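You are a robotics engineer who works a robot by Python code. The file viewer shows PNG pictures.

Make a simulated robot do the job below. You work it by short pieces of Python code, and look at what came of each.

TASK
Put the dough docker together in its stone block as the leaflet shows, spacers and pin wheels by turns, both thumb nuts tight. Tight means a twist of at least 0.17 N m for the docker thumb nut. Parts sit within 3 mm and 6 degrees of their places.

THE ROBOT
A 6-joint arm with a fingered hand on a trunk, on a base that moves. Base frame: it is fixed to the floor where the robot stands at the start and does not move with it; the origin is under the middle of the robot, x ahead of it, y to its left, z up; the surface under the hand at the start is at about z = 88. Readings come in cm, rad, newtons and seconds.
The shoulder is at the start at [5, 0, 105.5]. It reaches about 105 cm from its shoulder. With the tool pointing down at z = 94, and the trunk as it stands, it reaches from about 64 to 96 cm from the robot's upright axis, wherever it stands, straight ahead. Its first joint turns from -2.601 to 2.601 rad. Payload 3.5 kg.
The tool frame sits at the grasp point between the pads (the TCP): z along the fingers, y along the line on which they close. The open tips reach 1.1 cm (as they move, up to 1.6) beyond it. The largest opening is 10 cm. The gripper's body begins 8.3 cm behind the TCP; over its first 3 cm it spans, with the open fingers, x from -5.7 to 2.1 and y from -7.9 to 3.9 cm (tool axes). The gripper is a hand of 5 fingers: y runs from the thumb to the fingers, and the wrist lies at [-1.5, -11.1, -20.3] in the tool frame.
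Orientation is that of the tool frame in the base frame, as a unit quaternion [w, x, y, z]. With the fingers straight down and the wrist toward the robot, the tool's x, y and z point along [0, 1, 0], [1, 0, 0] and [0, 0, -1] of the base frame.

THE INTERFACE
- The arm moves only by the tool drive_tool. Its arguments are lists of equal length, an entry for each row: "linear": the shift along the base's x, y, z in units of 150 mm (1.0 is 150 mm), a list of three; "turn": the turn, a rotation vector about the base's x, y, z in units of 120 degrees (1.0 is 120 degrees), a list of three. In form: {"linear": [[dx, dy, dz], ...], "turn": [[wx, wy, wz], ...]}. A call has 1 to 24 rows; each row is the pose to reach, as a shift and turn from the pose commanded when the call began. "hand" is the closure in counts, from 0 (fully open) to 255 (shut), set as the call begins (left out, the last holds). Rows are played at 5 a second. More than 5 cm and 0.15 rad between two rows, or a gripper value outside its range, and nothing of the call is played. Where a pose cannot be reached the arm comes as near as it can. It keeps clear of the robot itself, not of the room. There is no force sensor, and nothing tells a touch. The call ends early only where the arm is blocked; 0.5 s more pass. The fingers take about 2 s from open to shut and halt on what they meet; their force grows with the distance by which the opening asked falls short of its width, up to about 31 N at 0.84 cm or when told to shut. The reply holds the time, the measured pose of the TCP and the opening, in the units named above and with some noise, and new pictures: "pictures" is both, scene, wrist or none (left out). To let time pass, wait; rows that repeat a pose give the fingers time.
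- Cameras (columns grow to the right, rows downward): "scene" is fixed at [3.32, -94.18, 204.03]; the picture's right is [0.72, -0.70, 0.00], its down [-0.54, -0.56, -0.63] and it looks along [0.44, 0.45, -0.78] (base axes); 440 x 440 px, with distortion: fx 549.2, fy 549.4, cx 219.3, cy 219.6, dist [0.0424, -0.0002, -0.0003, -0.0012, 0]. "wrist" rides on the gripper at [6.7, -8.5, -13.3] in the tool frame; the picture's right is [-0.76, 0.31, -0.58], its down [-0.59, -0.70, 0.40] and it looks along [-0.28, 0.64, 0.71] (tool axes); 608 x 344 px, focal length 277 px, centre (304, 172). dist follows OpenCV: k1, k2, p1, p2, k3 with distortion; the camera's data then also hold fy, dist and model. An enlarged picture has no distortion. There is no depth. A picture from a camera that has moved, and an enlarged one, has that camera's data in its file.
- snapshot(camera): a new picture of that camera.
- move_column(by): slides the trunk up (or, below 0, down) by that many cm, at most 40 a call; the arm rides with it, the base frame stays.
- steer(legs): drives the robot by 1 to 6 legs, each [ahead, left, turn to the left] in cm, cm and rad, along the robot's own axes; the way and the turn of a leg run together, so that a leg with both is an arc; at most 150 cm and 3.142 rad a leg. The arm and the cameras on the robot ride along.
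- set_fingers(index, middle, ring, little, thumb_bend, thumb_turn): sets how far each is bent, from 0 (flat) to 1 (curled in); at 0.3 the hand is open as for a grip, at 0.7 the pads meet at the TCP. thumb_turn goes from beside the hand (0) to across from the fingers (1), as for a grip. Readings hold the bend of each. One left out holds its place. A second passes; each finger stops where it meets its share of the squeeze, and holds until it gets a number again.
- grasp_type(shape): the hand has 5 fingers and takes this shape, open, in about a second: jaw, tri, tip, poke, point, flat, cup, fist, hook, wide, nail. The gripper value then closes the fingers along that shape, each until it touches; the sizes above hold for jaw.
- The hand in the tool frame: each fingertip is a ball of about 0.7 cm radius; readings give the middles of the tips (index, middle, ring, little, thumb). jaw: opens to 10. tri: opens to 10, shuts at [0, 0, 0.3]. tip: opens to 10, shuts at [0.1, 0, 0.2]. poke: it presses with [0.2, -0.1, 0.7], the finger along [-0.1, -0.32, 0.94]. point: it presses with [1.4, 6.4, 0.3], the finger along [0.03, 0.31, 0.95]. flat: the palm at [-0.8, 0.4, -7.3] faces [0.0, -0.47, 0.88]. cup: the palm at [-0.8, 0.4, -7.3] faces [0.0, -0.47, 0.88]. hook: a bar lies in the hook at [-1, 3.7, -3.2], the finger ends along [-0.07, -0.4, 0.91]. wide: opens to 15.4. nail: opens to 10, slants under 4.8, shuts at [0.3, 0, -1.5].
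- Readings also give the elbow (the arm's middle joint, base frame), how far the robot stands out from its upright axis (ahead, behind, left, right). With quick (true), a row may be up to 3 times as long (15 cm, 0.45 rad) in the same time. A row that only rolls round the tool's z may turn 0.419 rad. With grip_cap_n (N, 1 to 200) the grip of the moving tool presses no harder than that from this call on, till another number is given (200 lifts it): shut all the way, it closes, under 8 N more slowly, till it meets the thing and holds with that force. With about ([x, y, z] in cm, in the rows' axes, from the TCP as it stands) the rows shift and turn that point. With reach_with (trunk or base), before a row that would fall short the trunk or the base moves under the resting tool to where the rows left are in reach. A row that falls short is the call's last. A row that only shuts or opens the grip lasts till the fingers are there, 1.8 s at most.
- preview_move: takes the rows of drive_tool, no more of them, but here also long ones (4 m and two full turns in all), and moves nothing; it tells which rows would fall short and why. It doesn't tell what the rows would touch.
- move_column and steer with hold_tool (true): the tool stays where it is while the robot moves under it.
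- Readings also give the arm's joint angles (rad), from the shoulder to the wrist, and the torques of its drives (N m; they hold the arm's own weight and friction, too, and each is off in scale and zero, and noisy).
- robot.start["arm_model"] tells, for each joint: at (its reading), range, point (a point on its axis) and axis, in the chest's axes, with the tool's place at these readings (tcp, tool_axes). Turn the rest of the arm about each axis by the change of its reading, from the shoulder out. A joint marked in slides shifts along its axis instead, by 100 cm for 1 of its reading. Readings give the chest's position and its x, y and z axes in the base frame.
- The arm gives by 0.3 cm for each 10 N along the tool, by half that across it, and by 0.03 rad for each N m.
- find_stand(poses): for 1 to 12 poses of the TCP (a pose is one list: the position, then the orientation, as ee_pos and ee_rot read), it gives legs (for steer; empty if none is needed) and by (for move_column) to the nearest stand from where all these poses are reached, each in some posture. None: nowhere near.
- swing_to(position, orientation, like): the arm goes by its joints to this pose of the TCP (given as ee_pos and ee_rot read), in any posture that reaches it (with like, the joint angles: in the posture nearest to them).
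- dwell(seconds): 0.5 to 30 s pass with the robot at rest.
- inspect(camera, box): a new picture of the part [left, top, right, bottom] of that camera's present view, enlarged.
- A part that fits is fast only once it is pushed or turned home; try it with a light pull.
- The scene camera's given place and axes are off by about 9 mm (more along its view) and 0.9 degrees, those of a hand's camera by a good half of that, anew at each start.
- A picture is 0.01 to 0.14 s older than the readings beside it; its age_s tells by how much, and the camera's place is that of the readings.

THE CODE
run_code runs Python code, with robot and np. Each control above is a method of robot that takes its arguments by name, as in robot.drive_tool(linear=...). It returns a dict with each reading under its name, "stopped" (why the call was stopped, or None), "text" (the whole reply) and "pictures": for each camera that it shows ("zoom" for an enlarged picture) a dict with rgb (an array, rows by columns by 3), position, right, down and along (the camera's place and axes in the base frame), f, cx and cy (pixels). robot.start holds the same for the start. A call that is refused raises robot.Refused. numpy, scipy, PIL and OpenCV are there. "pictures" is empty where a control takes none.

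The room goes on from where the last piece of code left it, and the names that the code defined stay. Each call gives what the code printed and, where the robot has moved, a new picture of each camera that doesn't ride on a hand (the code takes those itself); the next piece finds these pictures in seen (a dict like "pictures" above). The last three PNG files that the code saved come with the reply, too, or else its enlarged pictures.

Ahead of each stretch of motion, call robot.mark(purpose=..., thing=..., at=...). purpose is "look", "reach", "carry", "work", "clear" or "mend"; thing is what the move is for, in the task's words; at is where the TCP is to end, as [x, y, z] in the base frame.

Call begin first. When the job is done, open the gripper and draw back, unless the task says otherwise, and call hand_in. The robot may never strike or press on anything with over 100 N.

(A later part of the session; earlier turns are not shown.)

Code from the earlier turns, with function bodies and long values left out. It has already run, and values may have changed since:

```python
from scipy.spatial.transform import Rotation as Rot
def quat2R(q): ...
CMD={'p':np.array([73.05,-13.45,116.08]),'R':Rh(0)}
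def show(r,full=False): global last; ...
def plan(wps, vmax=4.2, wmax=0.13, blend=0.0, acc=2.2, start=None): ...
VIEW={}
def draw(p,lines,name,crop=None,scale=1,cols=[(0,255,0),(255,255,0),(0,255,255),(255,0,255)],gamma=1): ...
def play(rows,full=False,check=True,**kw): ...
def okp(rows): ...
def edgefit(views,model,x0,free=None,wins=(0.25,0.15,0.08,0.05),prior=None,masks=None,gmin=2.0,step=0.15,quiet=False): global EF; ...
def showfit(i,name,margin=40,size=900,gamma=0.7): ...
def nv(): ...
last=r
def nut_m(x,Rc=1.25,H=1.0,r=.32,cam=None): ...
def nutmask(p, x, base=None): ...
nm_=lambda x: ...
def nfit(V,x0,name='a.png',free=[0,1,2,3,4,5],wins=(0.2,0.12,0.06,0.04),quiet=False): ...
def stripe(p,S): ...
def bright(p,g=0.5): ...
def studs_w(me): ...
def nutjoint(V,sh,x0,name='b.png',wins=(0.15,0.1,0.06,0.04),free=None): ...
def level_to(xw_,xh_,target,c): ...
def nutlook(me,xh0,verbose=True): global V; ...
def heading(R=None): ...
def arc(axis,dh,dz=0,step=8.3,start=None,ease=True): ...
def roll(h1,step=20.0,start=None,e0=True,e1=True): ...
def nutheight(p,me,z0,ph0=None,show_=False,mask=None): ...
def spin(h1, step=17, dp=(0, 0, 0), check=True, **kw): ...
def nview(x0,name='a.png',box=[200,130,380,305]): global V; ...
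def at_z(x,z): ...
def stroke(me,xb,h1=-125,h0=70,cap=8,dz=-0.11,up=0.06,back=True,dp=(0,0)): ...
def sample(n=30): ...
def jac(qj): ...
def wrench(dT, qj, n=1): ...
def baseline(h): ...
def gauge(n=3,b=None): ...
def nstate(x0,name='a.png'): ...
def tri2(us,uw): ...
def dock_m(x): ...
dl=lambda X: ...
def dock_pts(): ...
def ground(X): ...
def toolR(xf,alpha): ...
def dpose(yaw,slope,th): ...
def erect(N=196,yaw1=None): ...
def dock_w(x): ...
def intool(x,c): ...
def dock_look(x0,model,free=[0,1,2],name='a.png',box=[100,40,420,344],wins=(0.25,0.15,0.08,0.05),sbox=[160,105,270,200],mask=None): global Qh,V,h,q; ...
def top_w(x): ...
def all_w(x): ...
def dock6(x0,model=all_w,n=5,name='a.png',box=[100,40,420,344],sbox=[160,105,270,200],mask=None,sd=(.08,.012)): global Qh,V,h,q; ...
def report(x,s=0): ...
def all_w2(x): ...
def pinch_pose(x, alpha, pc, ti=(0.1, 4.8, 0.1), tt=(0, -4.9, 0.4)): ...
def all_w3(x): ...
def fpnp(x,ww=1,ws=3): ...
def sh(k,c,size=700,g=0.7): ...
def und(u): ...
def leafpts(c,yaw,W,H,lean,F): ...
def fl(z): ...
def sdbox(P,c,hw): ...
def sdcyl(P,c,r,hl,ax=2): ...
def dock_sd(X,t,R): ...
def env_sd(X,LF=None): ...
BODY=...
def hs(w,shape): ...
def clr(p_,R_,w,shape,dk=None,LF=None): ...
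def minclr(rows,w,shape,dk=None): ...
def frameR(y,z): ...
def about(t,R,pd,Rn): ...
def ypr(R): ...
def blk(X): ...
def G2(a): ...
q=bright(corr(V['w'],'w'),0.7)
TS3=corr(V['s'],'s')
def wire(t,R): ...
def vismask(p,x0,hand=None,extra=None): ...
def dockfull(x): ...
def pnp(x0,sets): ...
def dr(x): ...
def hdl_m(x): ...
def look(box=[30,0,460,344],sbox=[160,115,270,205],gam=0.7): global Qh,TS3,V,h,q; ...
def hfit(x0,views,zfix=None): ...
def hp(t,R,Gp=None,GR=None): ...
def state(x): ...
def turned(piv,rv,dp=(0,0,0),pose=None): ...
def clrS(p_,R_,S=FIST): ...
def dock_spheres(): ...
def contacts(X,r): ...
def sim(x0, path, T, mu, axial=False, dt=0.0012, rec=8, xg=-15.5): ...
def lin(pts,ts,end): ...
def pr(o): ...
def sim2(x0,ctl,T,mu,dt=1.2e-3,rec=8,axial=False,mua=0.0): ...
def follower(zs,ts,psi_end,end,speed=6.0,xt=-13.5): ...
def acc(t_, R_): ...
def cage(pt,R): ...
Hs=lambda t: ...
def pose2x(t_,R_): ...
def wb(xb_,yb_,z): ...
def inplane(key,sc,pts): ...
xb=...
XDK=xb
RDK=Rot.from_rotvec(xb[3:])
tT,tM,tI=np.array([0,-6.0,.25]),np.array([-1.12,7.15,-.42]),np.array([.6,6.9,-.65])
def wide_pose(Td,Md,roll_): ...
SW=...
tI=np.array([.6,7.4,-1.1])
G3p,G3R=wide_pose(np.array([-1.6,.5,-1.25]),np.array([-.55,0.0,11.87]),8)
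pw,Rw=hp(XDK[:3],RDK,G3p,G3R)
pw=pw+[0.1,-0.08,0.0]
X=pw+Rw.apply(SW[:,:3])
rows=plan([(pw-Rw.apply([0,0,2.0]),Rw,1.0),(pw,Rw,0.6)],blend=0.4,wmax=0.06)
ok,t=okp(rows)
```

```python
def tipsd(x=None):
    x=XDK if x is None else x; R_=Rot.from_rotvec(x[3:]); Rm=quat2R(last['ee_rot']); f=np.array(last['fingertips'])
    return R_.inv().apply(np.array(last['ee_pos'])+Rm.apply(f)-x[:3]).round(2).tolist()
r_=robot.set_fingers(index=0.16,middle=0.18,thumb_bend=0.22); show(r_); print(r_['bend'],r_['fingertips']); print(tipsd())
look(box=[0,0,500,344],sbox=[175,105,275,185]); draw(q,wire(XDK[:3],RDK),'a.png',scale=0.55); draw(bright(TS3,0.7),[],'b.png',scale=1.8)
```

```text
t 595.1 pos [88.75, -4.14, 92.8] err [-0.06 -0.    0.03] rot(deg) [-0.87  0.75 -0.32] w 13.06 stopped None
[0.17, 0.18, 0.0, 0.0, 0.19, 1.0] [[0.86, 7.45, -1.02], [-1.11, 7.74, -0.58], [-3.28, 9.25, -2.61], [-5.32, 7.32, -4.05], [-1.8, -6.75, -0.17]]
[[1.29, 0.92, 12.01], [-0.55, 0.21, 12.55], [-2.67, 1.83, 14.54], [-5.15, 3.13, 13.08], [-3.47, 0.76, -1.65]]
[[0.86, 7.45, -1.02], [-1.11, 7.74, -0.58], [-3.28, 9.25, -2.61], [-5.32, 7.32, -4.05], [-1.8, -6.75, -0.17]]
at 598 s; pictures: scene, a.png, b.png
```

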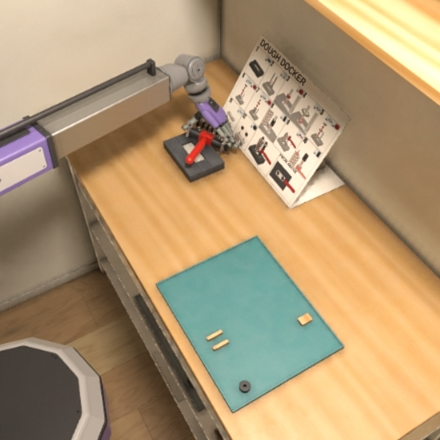

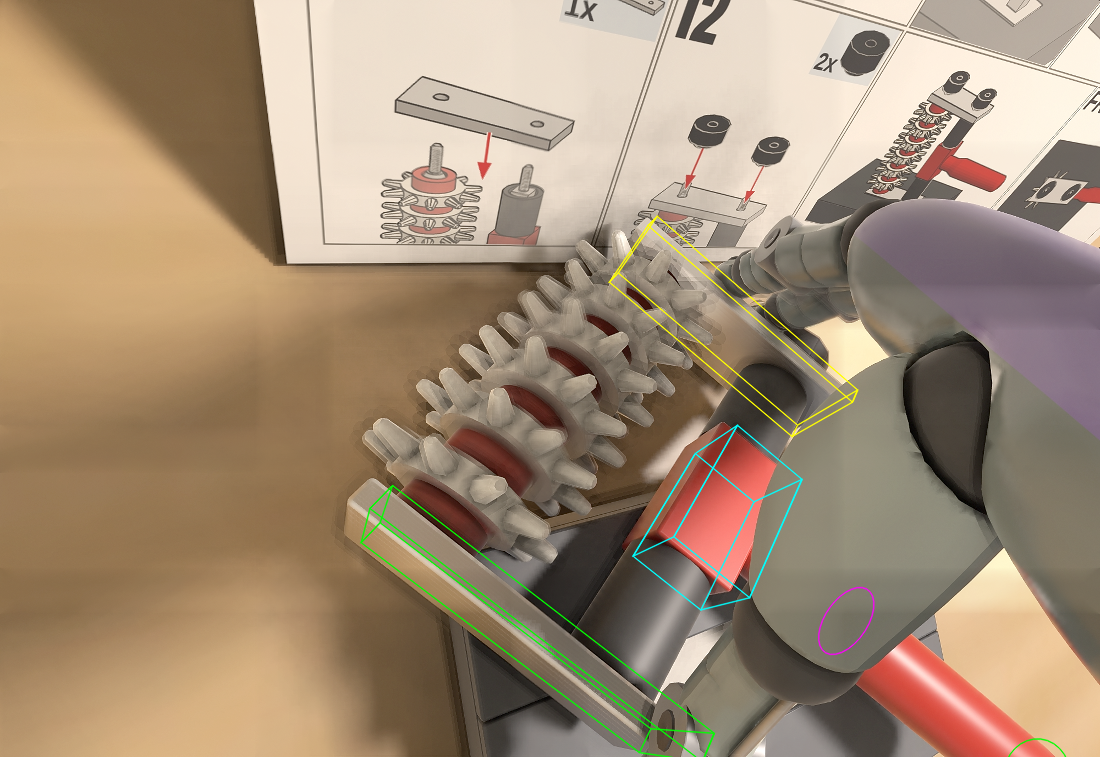

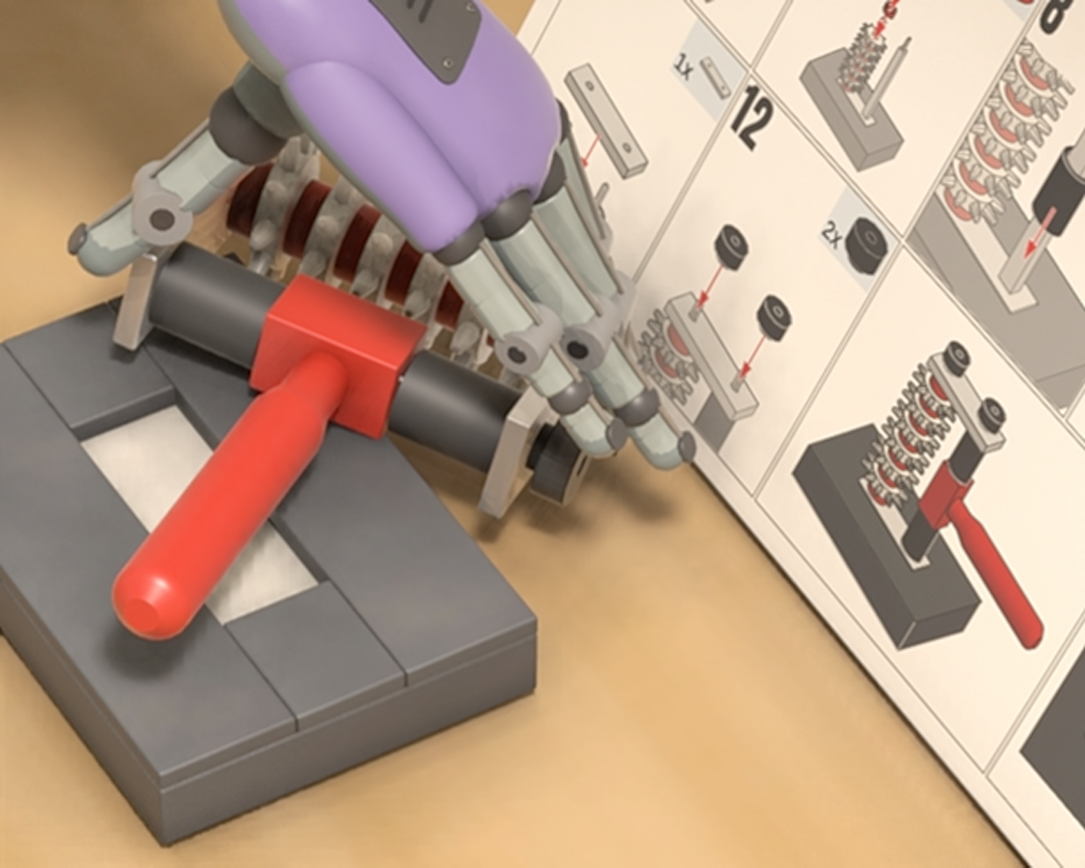

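```python
r_=robot.dwell(seconds=0.5); show(r_); print(r_['bend'],r_['fingertips'],r_['joint torques'])
look(box=[0,0,500,344],sbox=[175,105,275,185])
x0=XDK.copy(); x0[:3]+=RDK.apply([0.1,0,-0.35])
xb=edgefit([q,TS3],dockfull,x0,wins=(0.15,0.1,0.06),step=0.08,gmin=1.2,masks=[vismask(q,x0,(13,'jaw')),vismask(TS3,x0,(13,'jaw'))]); dr(XDK); dr(xb); print(tipsd(xb))
showfit(0,'a.png',size=1000,margin=120,gamma=1); showfit(1,'b.png',size=900,margin=80)
```

```text
t 598.1 pos [88.79, -3.98, 92.77] err [-0.02  0.16 -0.  ] rot(deg) [-0.78  0.88 -0.2 ] w 13.27 stopped None
[0.16, 0.17, 0.0, 0.0, 0.18, 1.0] [[0.88, 7.63, -1.08], [-1.23, 7.89, -0.45], [-3.28, 9.25, -2.61], [-5.32, 7.32, -4.05], [-2.08, -6.82, -0.4]] [0.95, 19.64, -0.3, -3.26, -0.44, -0.09, -0.11]
[[0.88, 7.63, -1.08], [-1.23, 7.89, -0.45], [-3.28, 9.25, -2.61], [-5.32, 7.32, -4.05], [-2.08, -6.82, -0.4]]
edges [191, 156] inl 0.69 med 0.009 sd [0.003, 0.002, 0.009, 0.001, 0.002, 0.002]
[87.49  0.43 93.29] yaw,slope,th [ 24.3 -11.7 -11.8] handle [82.61 -7.36 93.79] top [91.51 -9.57 91.1 ]
[87.71  0.83 93.34] yaw,slope,th [ 23.8 -12.  -12. ] handle [82.76 -6.91 93.86] top [91.62 -9.2  91.1 ]
[[1.21, 0.94, 12.34], [-0.73, 0.02, 12.88], [-2.76, 1.81, 14.74], [-5.25, 3.1, 13.29], [-4.06, 0.85, -1.45]]
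at 600 s; pictures: scene, a.png, b.png
```

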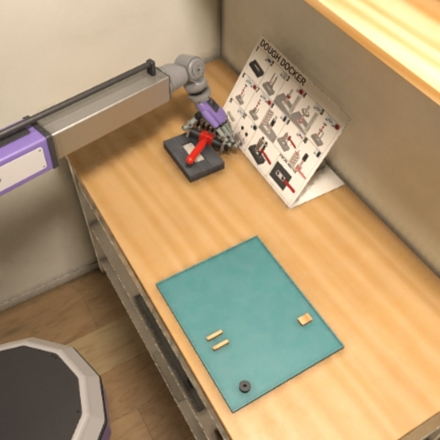

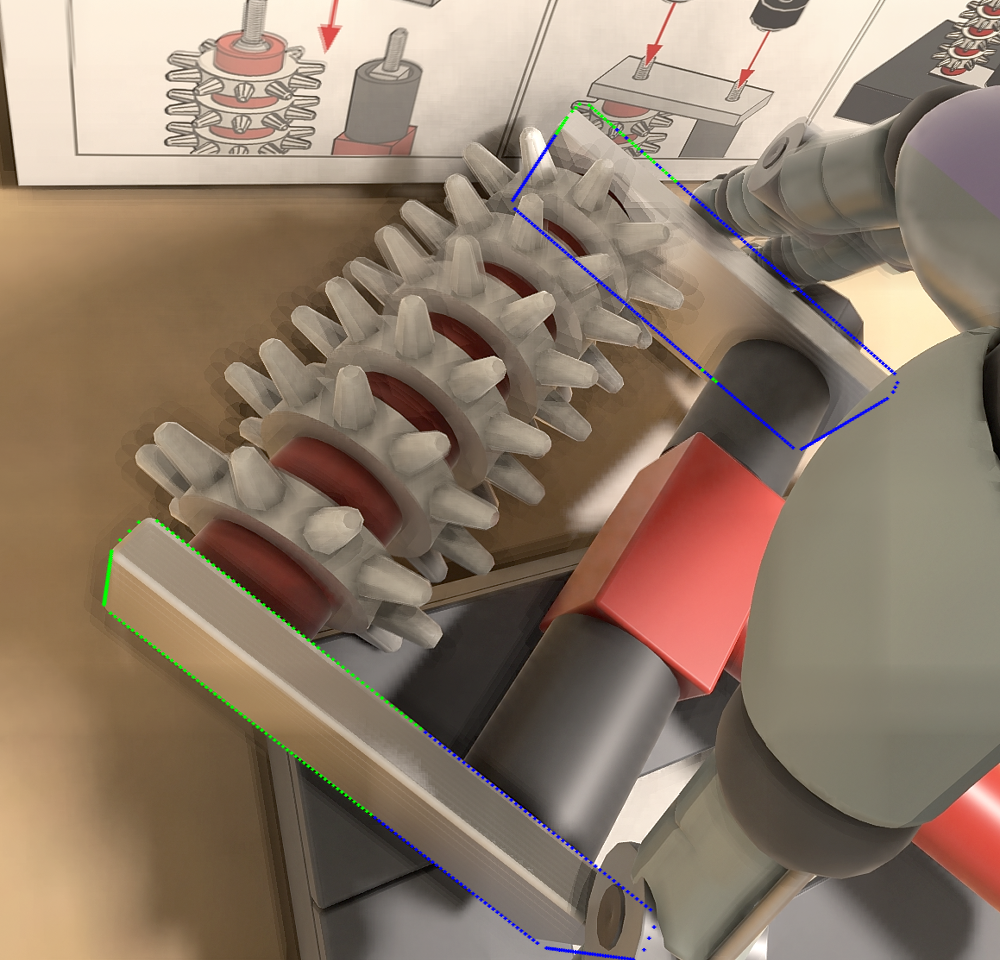

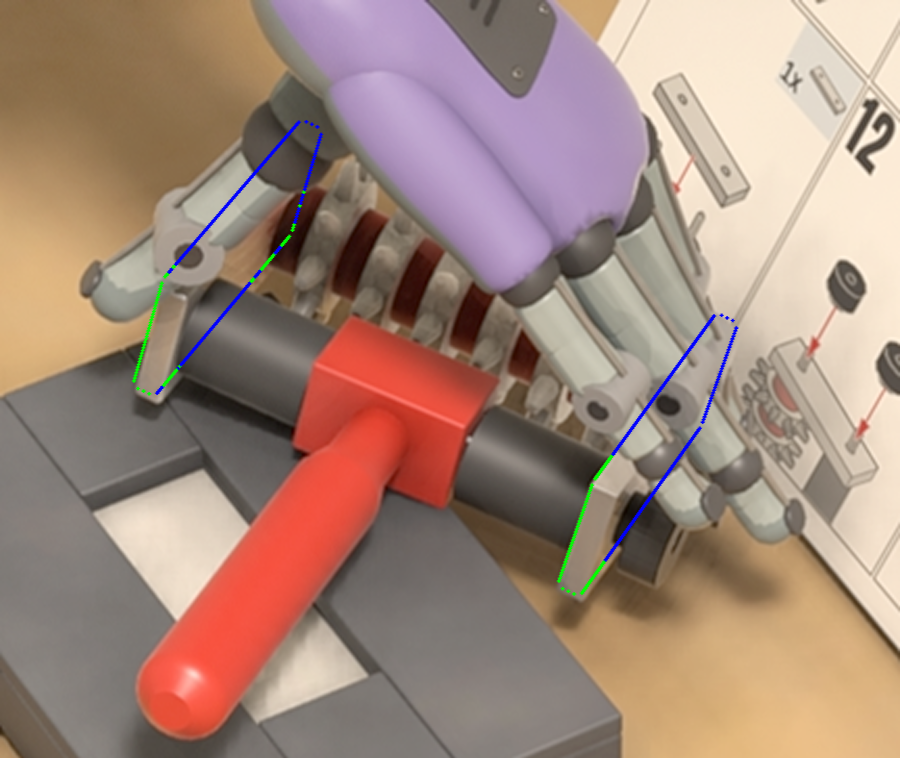

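```python
XDK=xb; RDK=Rot.from_rotvec(xb[3:])
tT,tM,tI=np.array([0,-4.95,.33]),np.array([-1.12,8.18,-1.52]),np.array([.6,8.15,-1.9])
G3p,G3R=wide_pose(np.array([-1.75,.35,-1.25]),np.array([-.55,0.25,12.05]),8)
print('in docker axes: thumb, middle, index',[(G3p+G3R.apply(v)).round(2) for v in(tT,tM,tI)])
pw,Rw=hp(XDK[:3],RDK,G3p,G3R); print(pw,heading(Rw),Rw.apply([0,0,1]))
SW=np.array([(.6,8.15,-1.9,.6),(-1.12,8.18,-1.52,.6),(-1.1,7.9,-2.7,.7),(.6,7.8,-3.1,.7),(-1.1,7,-5.5,1),(.6,7,-5.6,1),(0,-5.8,.3,.75),(0,-5.6,-2.0,1.05),(-2.4,-1.7,-4.1,.85),(-2.7,.5,-3.1,.85),(-3,2.6,-3.1,1),(-4,.3,-4.0,.85),(-4.6,2.2,-4.0,1)]+BODY)
X=pw+Rw.apply(SW[:,:3]); print(clrS(pw,Rw,SW),{k:float((v-SW[:,3]).min().round(2)) for k,v in dock_sd(X,XDK[:3],RDK).items()})
for rl in(8,11,14):
    a,b=hp(XDK[:3],RDK,*wide_pose(np.array([-1.75,.35,-1.25]),np.array([-.55,0.25,12.05]),rl)); print(rl,okp([(a,b)])[0],okp([(a-b.apply([0,0,2.5]),b)])[0])
```

```text
in docker axes: thumb, middle, index [array([-1.75,  0.35, -1.2 ]), array([-0.55,  0.25, 12.05]), array([ 1.07,  0.89, 11.79])]
[88.27 -2.84 92.78] -58.88474347442355 [-0.21  0.3  -0.93]
{'table': 2.6, 'block': 2.7, 'leaf': 2.7} {'base': 0.36, 'top': -0.11, 'slv': 0.21, 'hub': 0.01, 'whl': 1.44, 'hdl': 1.76, 'nut': 0.31, 'stud': 0.9}
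8 True True
11 True True
14 True True
at 600 s; pictures: scene
```

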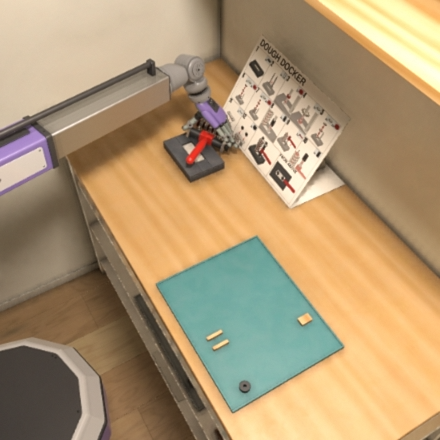

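```python
G3p,G3R=wide_pose(np.array([-1.75,.4,-1.0]),np.array([-.5,0.35,12.4]),6)
pw,Rw=hp(XDK[:3],RDK,G3p,G3R); pre=pw+RDK.apply([-0.8,4.6,0]); Rp=Rot.from_rotvec(RDK.apply([0,0,np.radians(5)]))*Rw
print(pre,Rp.apply([0,0,1]),Rw.apply([0,0,1]))
rows=plan([(CMD['p']+RDK.apply([-0.2,2.0,0]),None,1.0),(pre,Rp,1.5)],blend=0.4); ok,t=okp(rows); print(len(rows),t,okp([(pw,Rw)])[0])
if ok:
    robot.mark(purpose='mend',thing='fallen docker: clamp it by its end faces',at=[float(v) for v in pw])
    play(rows); show(robot.grasp_type(shape='wide'))
    r_=robot.set_fingers(ring=1.0,little=1.0,thumb_bend=0.28); print(r_['bend'])
    for i in range(8):
        if min(r_['bend'][2:4])>0.93: break
        r_=robot.dwell(seconds=0.7); print(r_['bend'])
    show(r_); print(r_['fingertips'])
    look(box=[0,0,500,344],sbox=[175,100,285,195]); draw(q,wire(XDK[:3],RDK),'a.png',scale=0.55); draw(bright(TS3,0.7),wire(XDK[:3],RDK),'b.png',scale=1.5)
```

```text
[88.94 -3.98 97.33] [-0.16  0.31 -0.94] [-0.24  0.28 -0.93]
4 every row is in reach
fingertips at the last pose, as now bent (base frame): [[93.5, -10.0, 95.8], [91.7, -10.8, 95.0], [91.1, -13.9, 96.6], [88.5, -13.9, 98.5], [83.9, 0.3, 100.0]] True
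t 601.8 pos [89.01, -4.07, 97.46] err [ 0.07 -0.09  0.13] rot(deg) [-0.75  0.84 -0.34] w 12.41 stopped None
t 602.7 pos [89.01, -4.07, 97.43] err [ 0.07 -0.09  0.1 ] rot(deg) [-0.75  0.84 -0.34] w 15.23 stopped None
[0.11, 0.13, 0.31, 0.27, 0.24, 1.0]
[0.11, 0.13, 0.46, 0.46, 0.12, 1.0]
[0.11, 0.13, 0.63, 0.61, 0.16, 1.0]
[0.11, 0.13, 0.75, 0.74, 0.25, 1.0]
[0.11, 0.13, 0.84, 0.81, 0.25, 1.0]
[0.11, 0.13, 0.92, 0.89, 0.25, 1.0]
[0.11, 0.13, 0.97, 0.95, 0.25, 1.0]
t 608.3 pos [89.01, -4.07, 97.43] err [ 0.07 -0.09  0.1 ] rot(deg) [-0.75  0.84 -0.34] w 12.65 stopped None
[[0.6, 8.16, -1.96], [-1.1, 8.42, -1.7], [-2.3, -2.44, -4.51], [-3.28, -1.94, -4.46], [-1.5, -5.54, 0.1]]
[[0.6, 8.16, -1.96], [-1.1, 8.42, -1.7], [-2.3, -2.44, -4.51], [-3.28, -1.94, -4.46], [-1.5, -5.54, 0.1]]
at 608 s; pictures: scene, a.png, b.png
```

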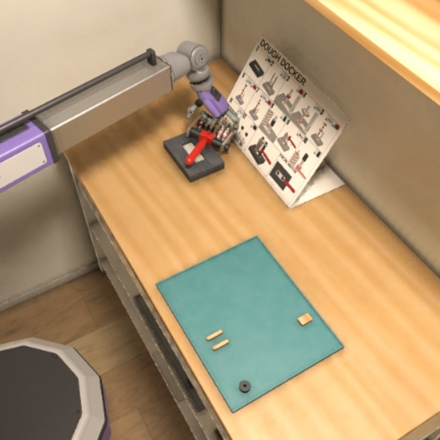

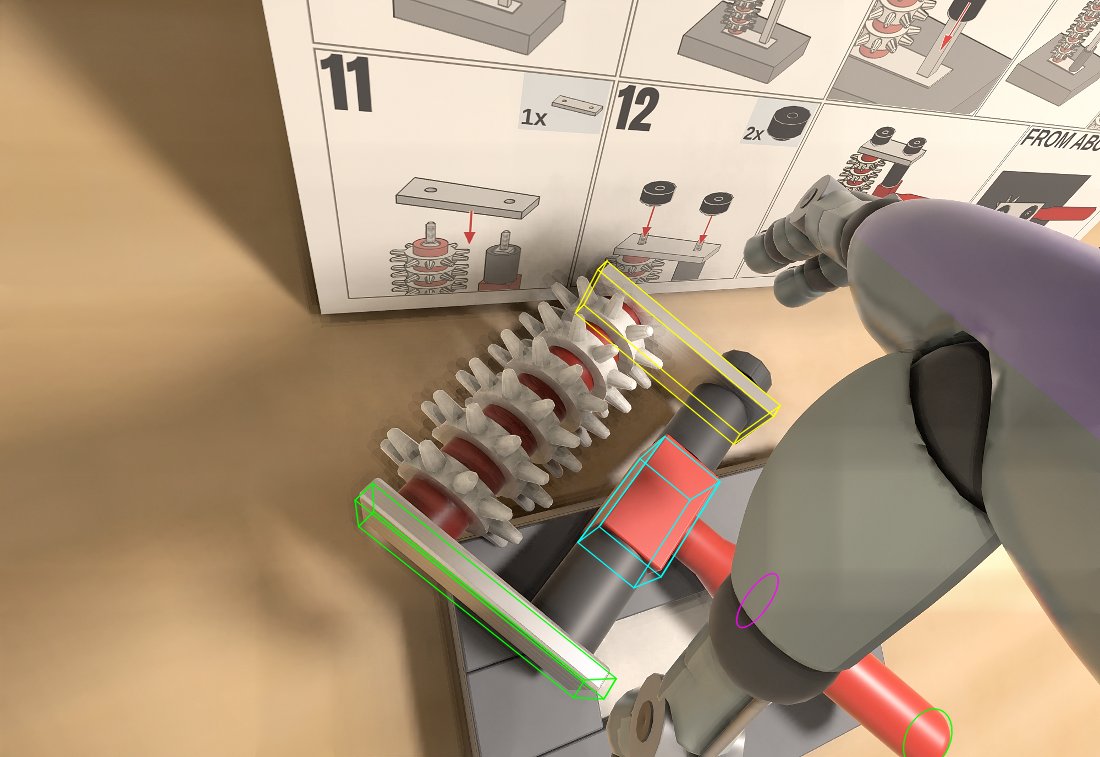

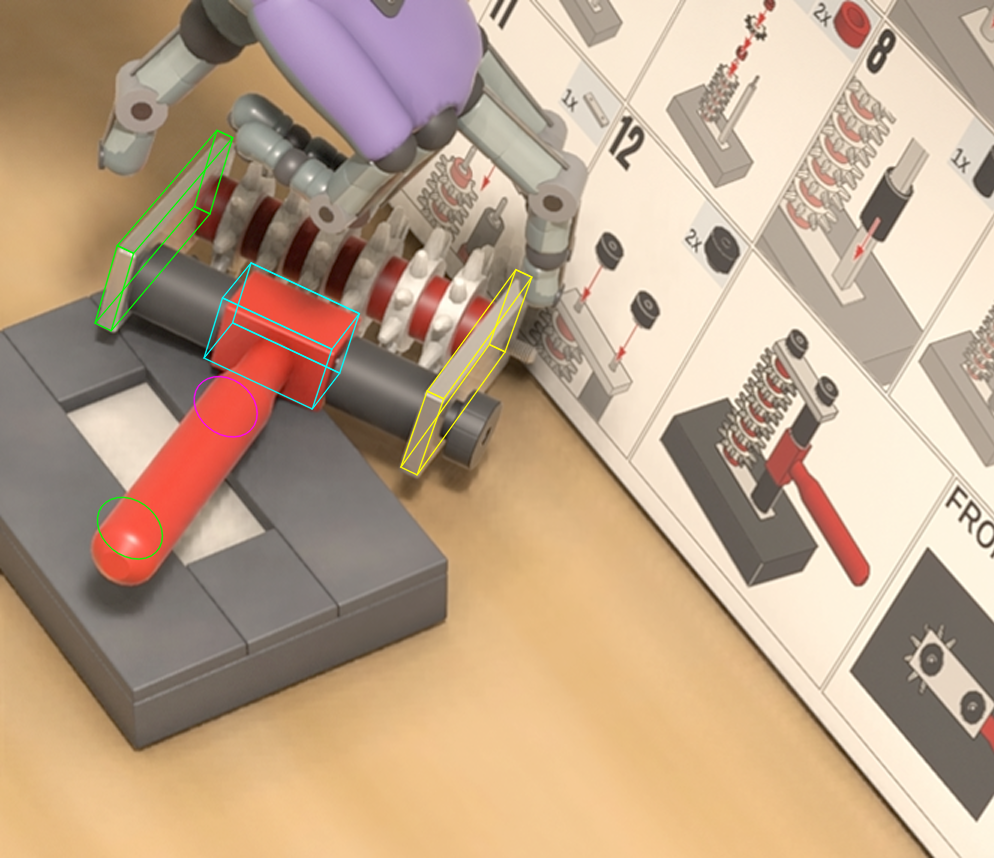

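```python
xb=edgefit([q,TS3],dockfull,XDK,wins=(0.15,0.1,0.06),step=0.08,gmin=1.2,masks=[vismask(q,XDK,(14,'tri')),vismask(TS3,XDK,(14,'tri'))]); dr(XDK); dr(xb); XDK=xb; RDK=Rot.from_rotvec(xb[3:])
tT,tM,tI=np.array([-1.35,-4.8,.2]),np.array([-1.1,8.3,-1.6]),np.array([.6,8.2,-1.95])
G3p,G3R=wide_pose(np.array([-1.6,.4,-1.25]),np.array([-.5,0.35,11.93]),6)
print('in docker axes: thumb, middle, index',[(G3p+G3R.apply(v)).round(2) for v in(tT,tM,tI)])
pw,Rw=hp(XDK[:3],RDK,G3p,G3R); off=RDK.apply([0,0,0.6])
SW[6:8]=[(-1.6,-6.0,0,.8),(-1.2,-5.8,-2.1,1.05)]
X=pw+off+Rw.apply(SW[:,:3]); print(pw,clrS(pw+off,Rw,SW),{k:float((v-SW[:,3]).min().round(2)) for k,v in dock_sd(X,XDK[:3],RDK).items()})
rows=plan([(pw+off+RDK.apply([-0.15,2.3,0]),Rw,1.0),(pw+off+RDK.apply([0,0.5,0]),Rw,0.5),(pw+off*0.3,Rw,0.4)],blend=0.3,wmax=0.06); ok,t=okp(rows); print(len(rows),t)
if ok:
    r_=robot.set_fingers(thumb_bend=0.235); print(r_['fingertips'][4])
    play(rows); print(tipsd())
    look(box=[0,0,500,344],sbox=[175,105,275,185]); draw(q,wire(XDK[:3],RDK),'a.png',scale=0.55); draw(bright(TS3,0.7),[],'b.png',scale=1.8)
```

```text
edges [337, 360] inl 0.68 med 0.014 sd [0.006, 0.002, 0.006, 0.001, 0.001, 0.001]
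[87.71  0.83 93.34] yaw,slope,th [ 23.8 -12.  -12. ] handle [82.76 -6.91 93.86] top [91.62 -9.2  91.1 ]
[87.84  0.73 93.31] yaw,slope,th [ 23.2 -13.1 -12.7] handle [82.79 -6.95 93.92] top [91.56 -9.35 90.95]
in docker axes: thumb, middle, index [array([-1.6 ,  0.4 , -1.25]), array([-0.5 ,  0.35, 11.93]), array([ 1.15,  0.88, 11.78])]
[89.1  -2.39 92.61] {'table': 2.4, 'block': 2.9, 'leaf': 2.3} {'base': 0.36, 'top': 0.27, 'slv': 0.21, 'hub': 0.19, 'whl': 1.95, 'hdl': 2.26, 'nut': 0.35, 'stud': 0.81}
9 would fall short: row 2, 3, 4, 5, 6, 7, 8, 9 (row 2: joint 3 at its end (1 is at the shoulder); short by 1.0 cm and 0.052 rad; no clear posture reaches the last pose from here; it does with the base 10.0 cm ahead and 0.0 to the left; it does with the tool turned by [0.192, -0.454, -0.192] rad about the base axes; with reach_with the robot looks for a place from which the rows are in reach)
fingertips at the last pose, as now bent (base frame): [[93.1, -9.9, 91.4], [91.5, -10.7, 91.3], [87.4, -2.7, 97.9], [86.7, -3.4, 97.9], [85.8, 1.7, 94.7]]
at 608 s; pictures: scene
```

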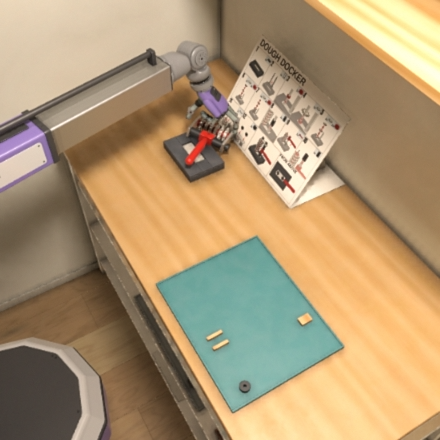

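```python
for rl in(10,12,14):
    Gp_,GR_=wide_pose(np.array([-1.9,.35,-1.25]),np.array([-.5,0.2,11.95]),rl); a,b=hp(XDK[:3],RDK,Gp_,GR_)
    X=a+off*.3+b.apply(SW[:,:3]); print(rl,okp([(a+off+RDK.apply([-0.15,2.3,0]),b),(a+off,b),(a,b)])[0],(Gp_+GR_.apply(tI)).round(2),{k:float((v-SW[:,3]).min().round(2)) for k,v in dock_sd(X,XDK[:3],RDK).items()})
print(inplane(list(VIEW)[-1],1.5,dict(lPIP=(328,215,-5.3),ltip=(255,142,-3.28),rtip=(250,110,-2.3),mPIP=(552,203,-2.0),mDIP=(543,258,-1.1),tIP=(142,110,-2.2))))
```

```text
10 False [ 1.1   0.84 11.77] {'base': 0.51, 'top': -0.09, 'slv': 0.01, 'hub': -0.07, 'whl': 1.54, 'hdl': 1.72, 'nut': 0.33, 'stud': 0.83}
12 False [ 1.08  0.9  11.77] {'base': 0.5, 'top': -0.08, 'slv': -0.05, 'hub': -0.14, 'whl': 1.55, 'hdl': 1.57, 'nut': 0.34, 'stud': 0.88}
14 False [ 1.06  0.96 11.77] {'base': 0.48, 'top': -0.07, 'slv': -0.11, 'hub': -0.22, 'whl': 1.57, 'hdl': 1.43, 'nut': 0.34, 'stud': 0.93}
v179 12.65 [-1.1, 8.42, -1.7] [-1.5, -5.54, 0.1] {'lPIP': [-5.3, 0.8, -4.5], 'ltip': [-3.3, -2.1, -4.2], 'rtip': [-2.3, -2.6, -4.4], 'mPIP': [-2.0, 7.2, -5.9], 'mDIP': [-1.1, 7.9, -2.7], 'tIP': [-2.2, -5.7, -2.4]}
None
at 608 s; pictures: scene
```

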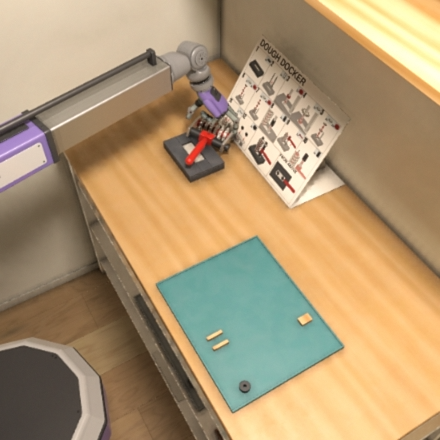

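```python
robot.mark(purpose='mend',thing='fallen docker: stand nearer to reach it',at=[float(v) for v in CMD['p']])
r_=robot.steer(legs=[[5.0,0,0]],hold_tool=True); show(r_,True)
look(box=[0,0,500,344],sbox=[175,100,285,195]); draw(q,wire(XDK[:3],RDK),'a.png',scale=0.55)
xw=edgefit([q],dockfull,XDK,wins=(0.3,0.15,0.1,0.06),step=0.08,gmin=1.2,masks=[vismask(q,XDK,(14,'tri'))]); dr(XDK); dr(xw); showfit(0,'b.png',size=900,margin=80,gamma=1)
```

```text
t 609.8 pos [89.0, -4.06, 97.42] err [ 0.06 -0.08  0.09] rot(deg) [-0.75  0.84 -0.34] w 12.65 stopped None
clock: 609.8
ee_pos: [89.0, -4.06, 97.42]
ee_rot: [-0.171, 0.948, 0.263, -0.043]
gripper_width: 12.65
shape: fingers
bend: [0.11, 0.13, 1.0, 0.99, 0.25, 1.0]
fingertips: [[0.6, 8.16, -1.96], [-1.1, 8.42, -1.7], [-2.35, -2.2, -5.32], [-3.38, -2.04, -5.14], [-1.5, -5.54, 0.1]]
joint angles: [0.028, 1.566, 0.0, 0.276, -0.243, -1.4, 1.026]
joint torques: [-0.05, 19.49, -0.42, -1.31, 0.04, 0.0, -0.13]
elbow: [75.52, -1.96, 120.3]
trunk travel left (down, up): [-70.3, 0.7]
robot x, y, heading: [4.8, -0.05, 0.004]
stands out: [90.2, 33.2, 31.0, 31.0]
chest position: [5.13, 0.05, 120.86]
chest axes: [[1.0, 0.0, -0.0018], [0.0, 1.0, -0.0006], [0.0018, 0.0006, 1.0]]
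[[0.6, 8.16, -1.96], [-1.1, 8.42, -1.7], [-2.35, -2.2, -5.32], [-3.38, -2.04, -5.14], [-1.5, -5.54, 0.1]]
edges [373] inl 0.98 med 0.005 sd [0.006, 0.003, 0.008, 0.001, 0.001, 0.001]
[87.84  0.73 93.31] yaw,slope,th [ 23.2 -13.1 -12.7] handle [82.79 -6.95 93.92] top [91.56 -9.35 90.95]
[87.85  0.73 93.27] yaw,slope,th [ 23.1 -13.3 -12.6] handle [82.79 -6.94 93.9 ] top [91.55 -9.36 90.93]
at 610 s; pictures: scene, a.png, b.png
```

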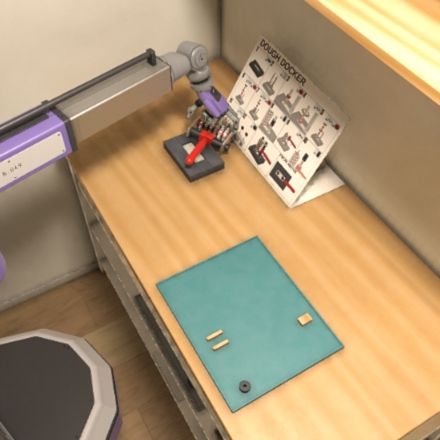

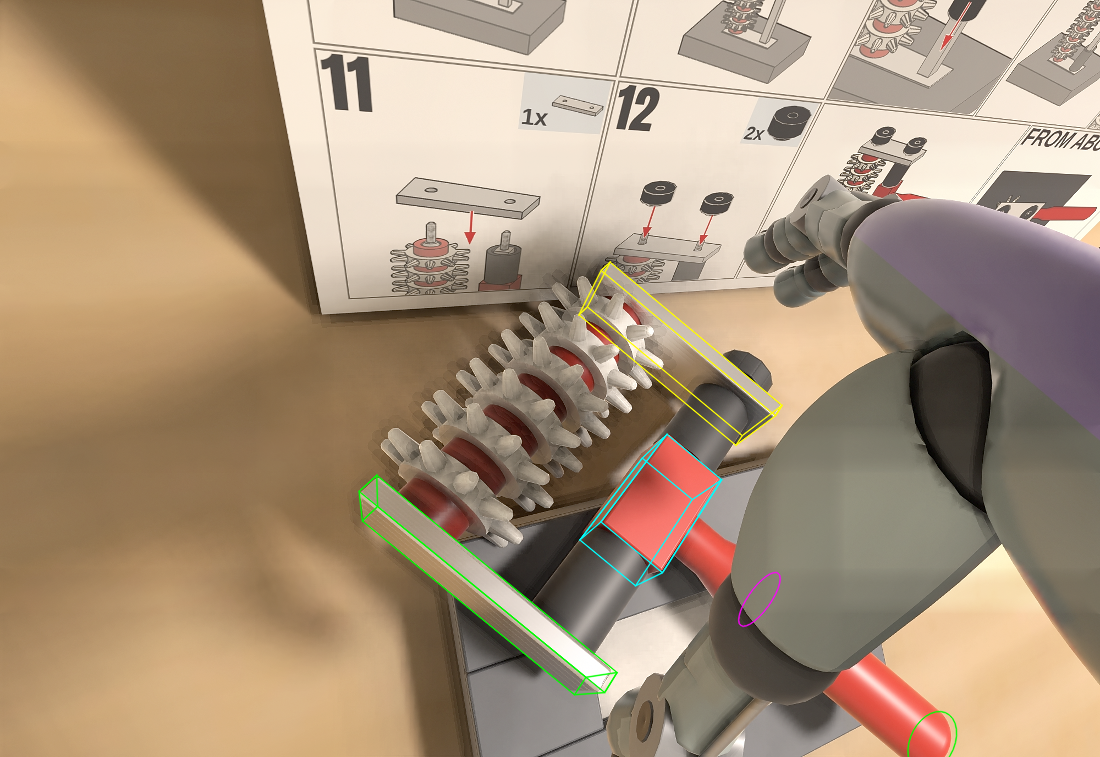

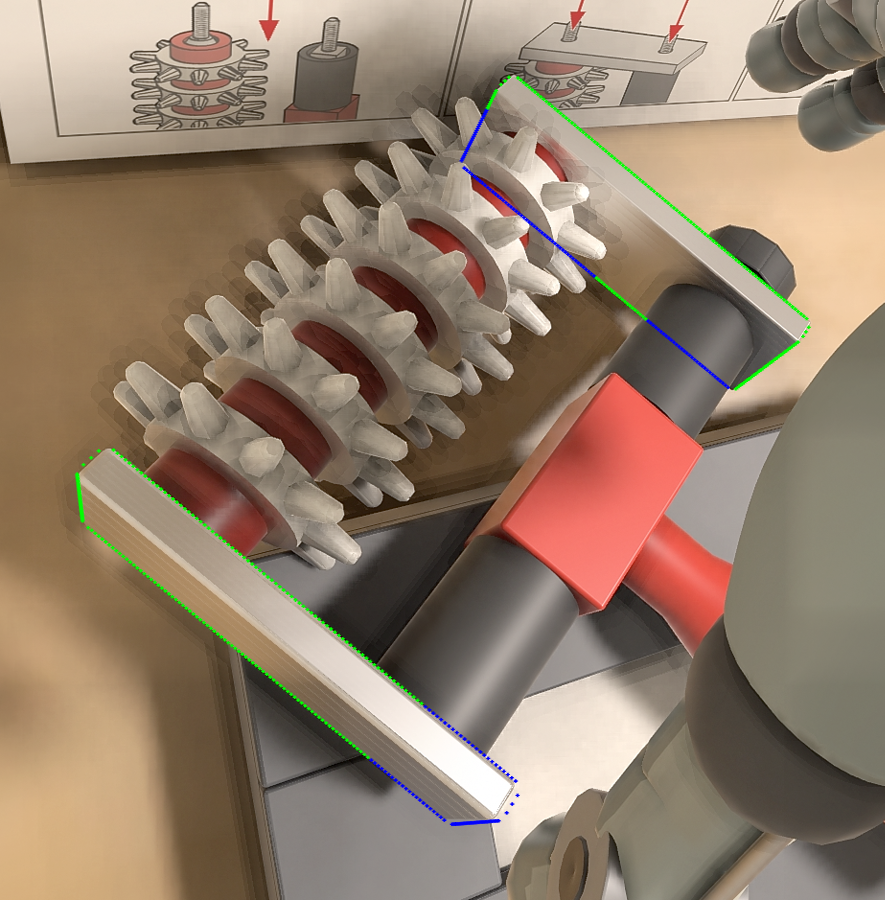

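```python
G3p,G3R=wide_pose(np.array([-1.65,.35,-1.25]),np.array([-.5,0.25,11.95]),5)
print('in docker axes: thumb, middle, index',[(G3p+G3R.apply(v)).round(2) for v in(tT,tM,tI)])
pw,Rw=hp(XDK[:3],RDK,G3p,G3R); off=RDK.apply([0,0,0.6])
rows=plan([(pw+off+RDK.apply([-0.15,2.3,0]),Rw,1.0),(pw+off+RDK.apply([0,0.4,0]),Rw,0.5),(pw+off*0.45,Rw,0.4)],blend=0.3,wmax=0.06); ok,t=okp(rows); print(len(rows),t)
if ok:
    robot.mark(purpose='mend',thing='fallen docker: clamp it by its end faces',at=[float(v) for v in pw])
    r_=robot.set_fingers(thumb_bend=0.235); print(r_['fingertips'][4])
    play(rows); print(tipsd())
    look(box=[0,0,500,344],sbox=[175,105,275,185]); draw(q,wire(XDK[:3],RDK),'a.png',scale=0.55); draw(bright(TS3,0.7),[],'b.png',scale=1.8)
```

```text
in docker axes: thumb, middle, index [array([-1.65,  0.35, -1.23]), array([-0.5 ,  0.25, 11.95]), array([ 1.16,  0.75, 11.79])]
9 every row is in reach
fingertips at the last pose, as now bent (base frame): [[93.2, -10.1, 91.3], [91.6, -10.9, 91.2], [87.8, -3.3, 98.5], [86.9, -3.9, 98.5], [85.8, 1.5, 94.7]]
[-1.52, -5.81, 0.09]
t 612.9 pos [89.13, -2.71, 92.58] err [-0.01 -0.06  0.11] rot(deg) [-0.65  0.79 -0.06] w 12.85 stopped None
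[[1.07, 0.99, 12.25], [-0.6, 0.49, 12.37], [-2.8, 5.48, 2.49], [-3.81, 5.21, 2.68], [-1.92, 0.71, -1.91]]
[[0.6, 8.35, -2.08], [-1.1, 8.42, -1.7], [-2.35, -2.2, -5.32], [-3.38, -2.04, -5.14], [-1.52, -5.81, 0.09]]
at 613 s; pictures: scene, a.png, b.png
```

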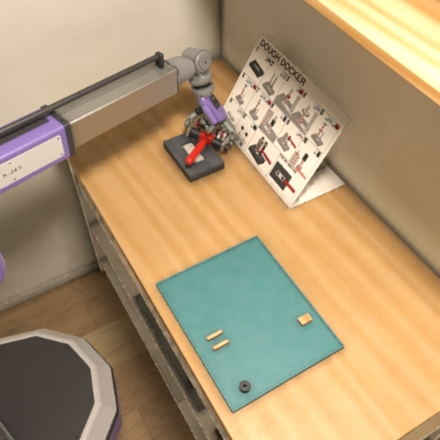

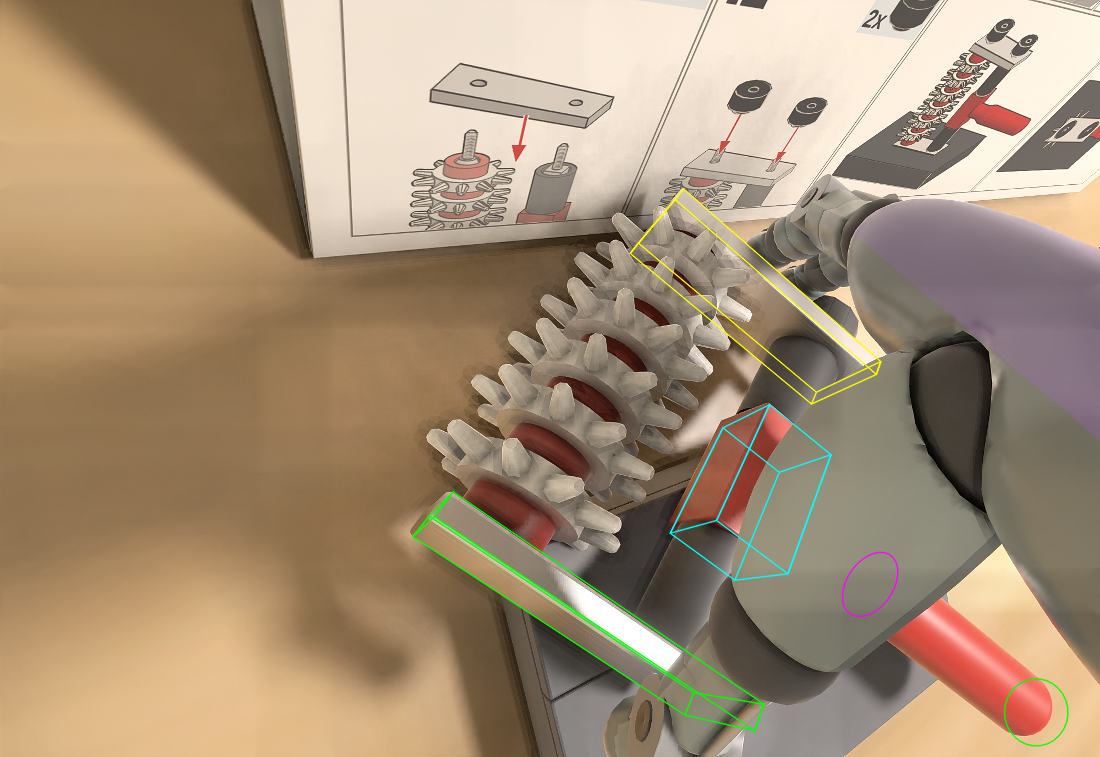

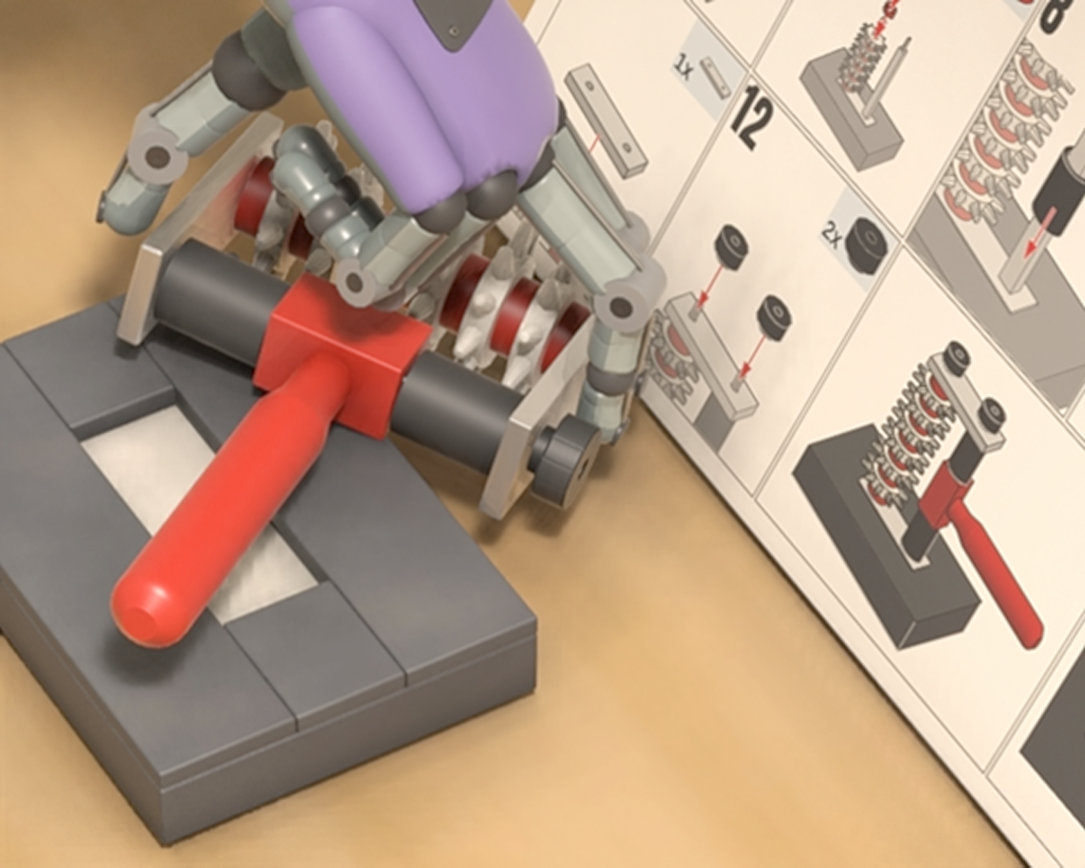

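```python
play([(CMD['p']+RDK.apply([0.03,-0.3,-0.33]),CMD['R'])]*2,grip_cap_n=16); print(tipsd())
r_=robot.set_fingers(thumb_bend=0.5); print(r_['bend'],r_['fingertips'])
r_=robot.dwell(seconds=0.8); show(r_); print(r_['bend'],r_['joint torques'])
look(box=[0,0,500,344],sbox=[175,105,275,185]); draw(q,wire(XDK[:3],RDK),'a.png',scale=0.55); draw(bright(TS3,0.7),wire(XDK[:3],RDK),'b.png',scale=1.8); print(tipsd())
```

```text
t 613.5 pos [88.96, -2.37, 92.46] err [-0.01 -0.06  0.21] rot(deg) [-0.65  0.79 -0.06] w 12.92 stopped None
[[1.07, 0.82, 11.9], [-0.59, 0.29, 12.03], [-2.76, 5.15, 2.09], [-3.72, 5.13, 2.4], [-1.91, 0.5, -2.26]]
[0.08, 0.13, 1.0, 1.0, 0.31, 1.0] [[0.59, 8.46, -2.22], [-1.02, 8.4, -1.69], [-2.32, -2.29, -5.01], [-3.4, -2.01, -5.57], [-0.98, -5.11, 0.2]]
t 615.4 pos [88.95, -2.34, 92.45] err [-0.02 -0.03  0.2 ] rot(deg) [-0.65  0.79 -0.06] w 12.27 stopped None
[0.09, 0.13, 1.0, 1.0, 0.31, 1.0] [0.03, 19.46, -0.54, -3.49, -0.05, -0.26, -0.06]
[[0.54, 8.49, -2.07], [-1.02, 8.4, -1.69], [-2.32, -2.29, -5.01], [-3.3, -1.99, -5.45], [-0.92, -5.15, 0.3]]
[[1.03, 0.74, 12.02], [-0.51, 0.27, 11.97], [-2.75, 4.97, 1.98], [-3.73, 5.3, 2.4], [-1.25, 0.23, -1.7]]
at 617 s; pictures: scene, a.png, b.png
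```

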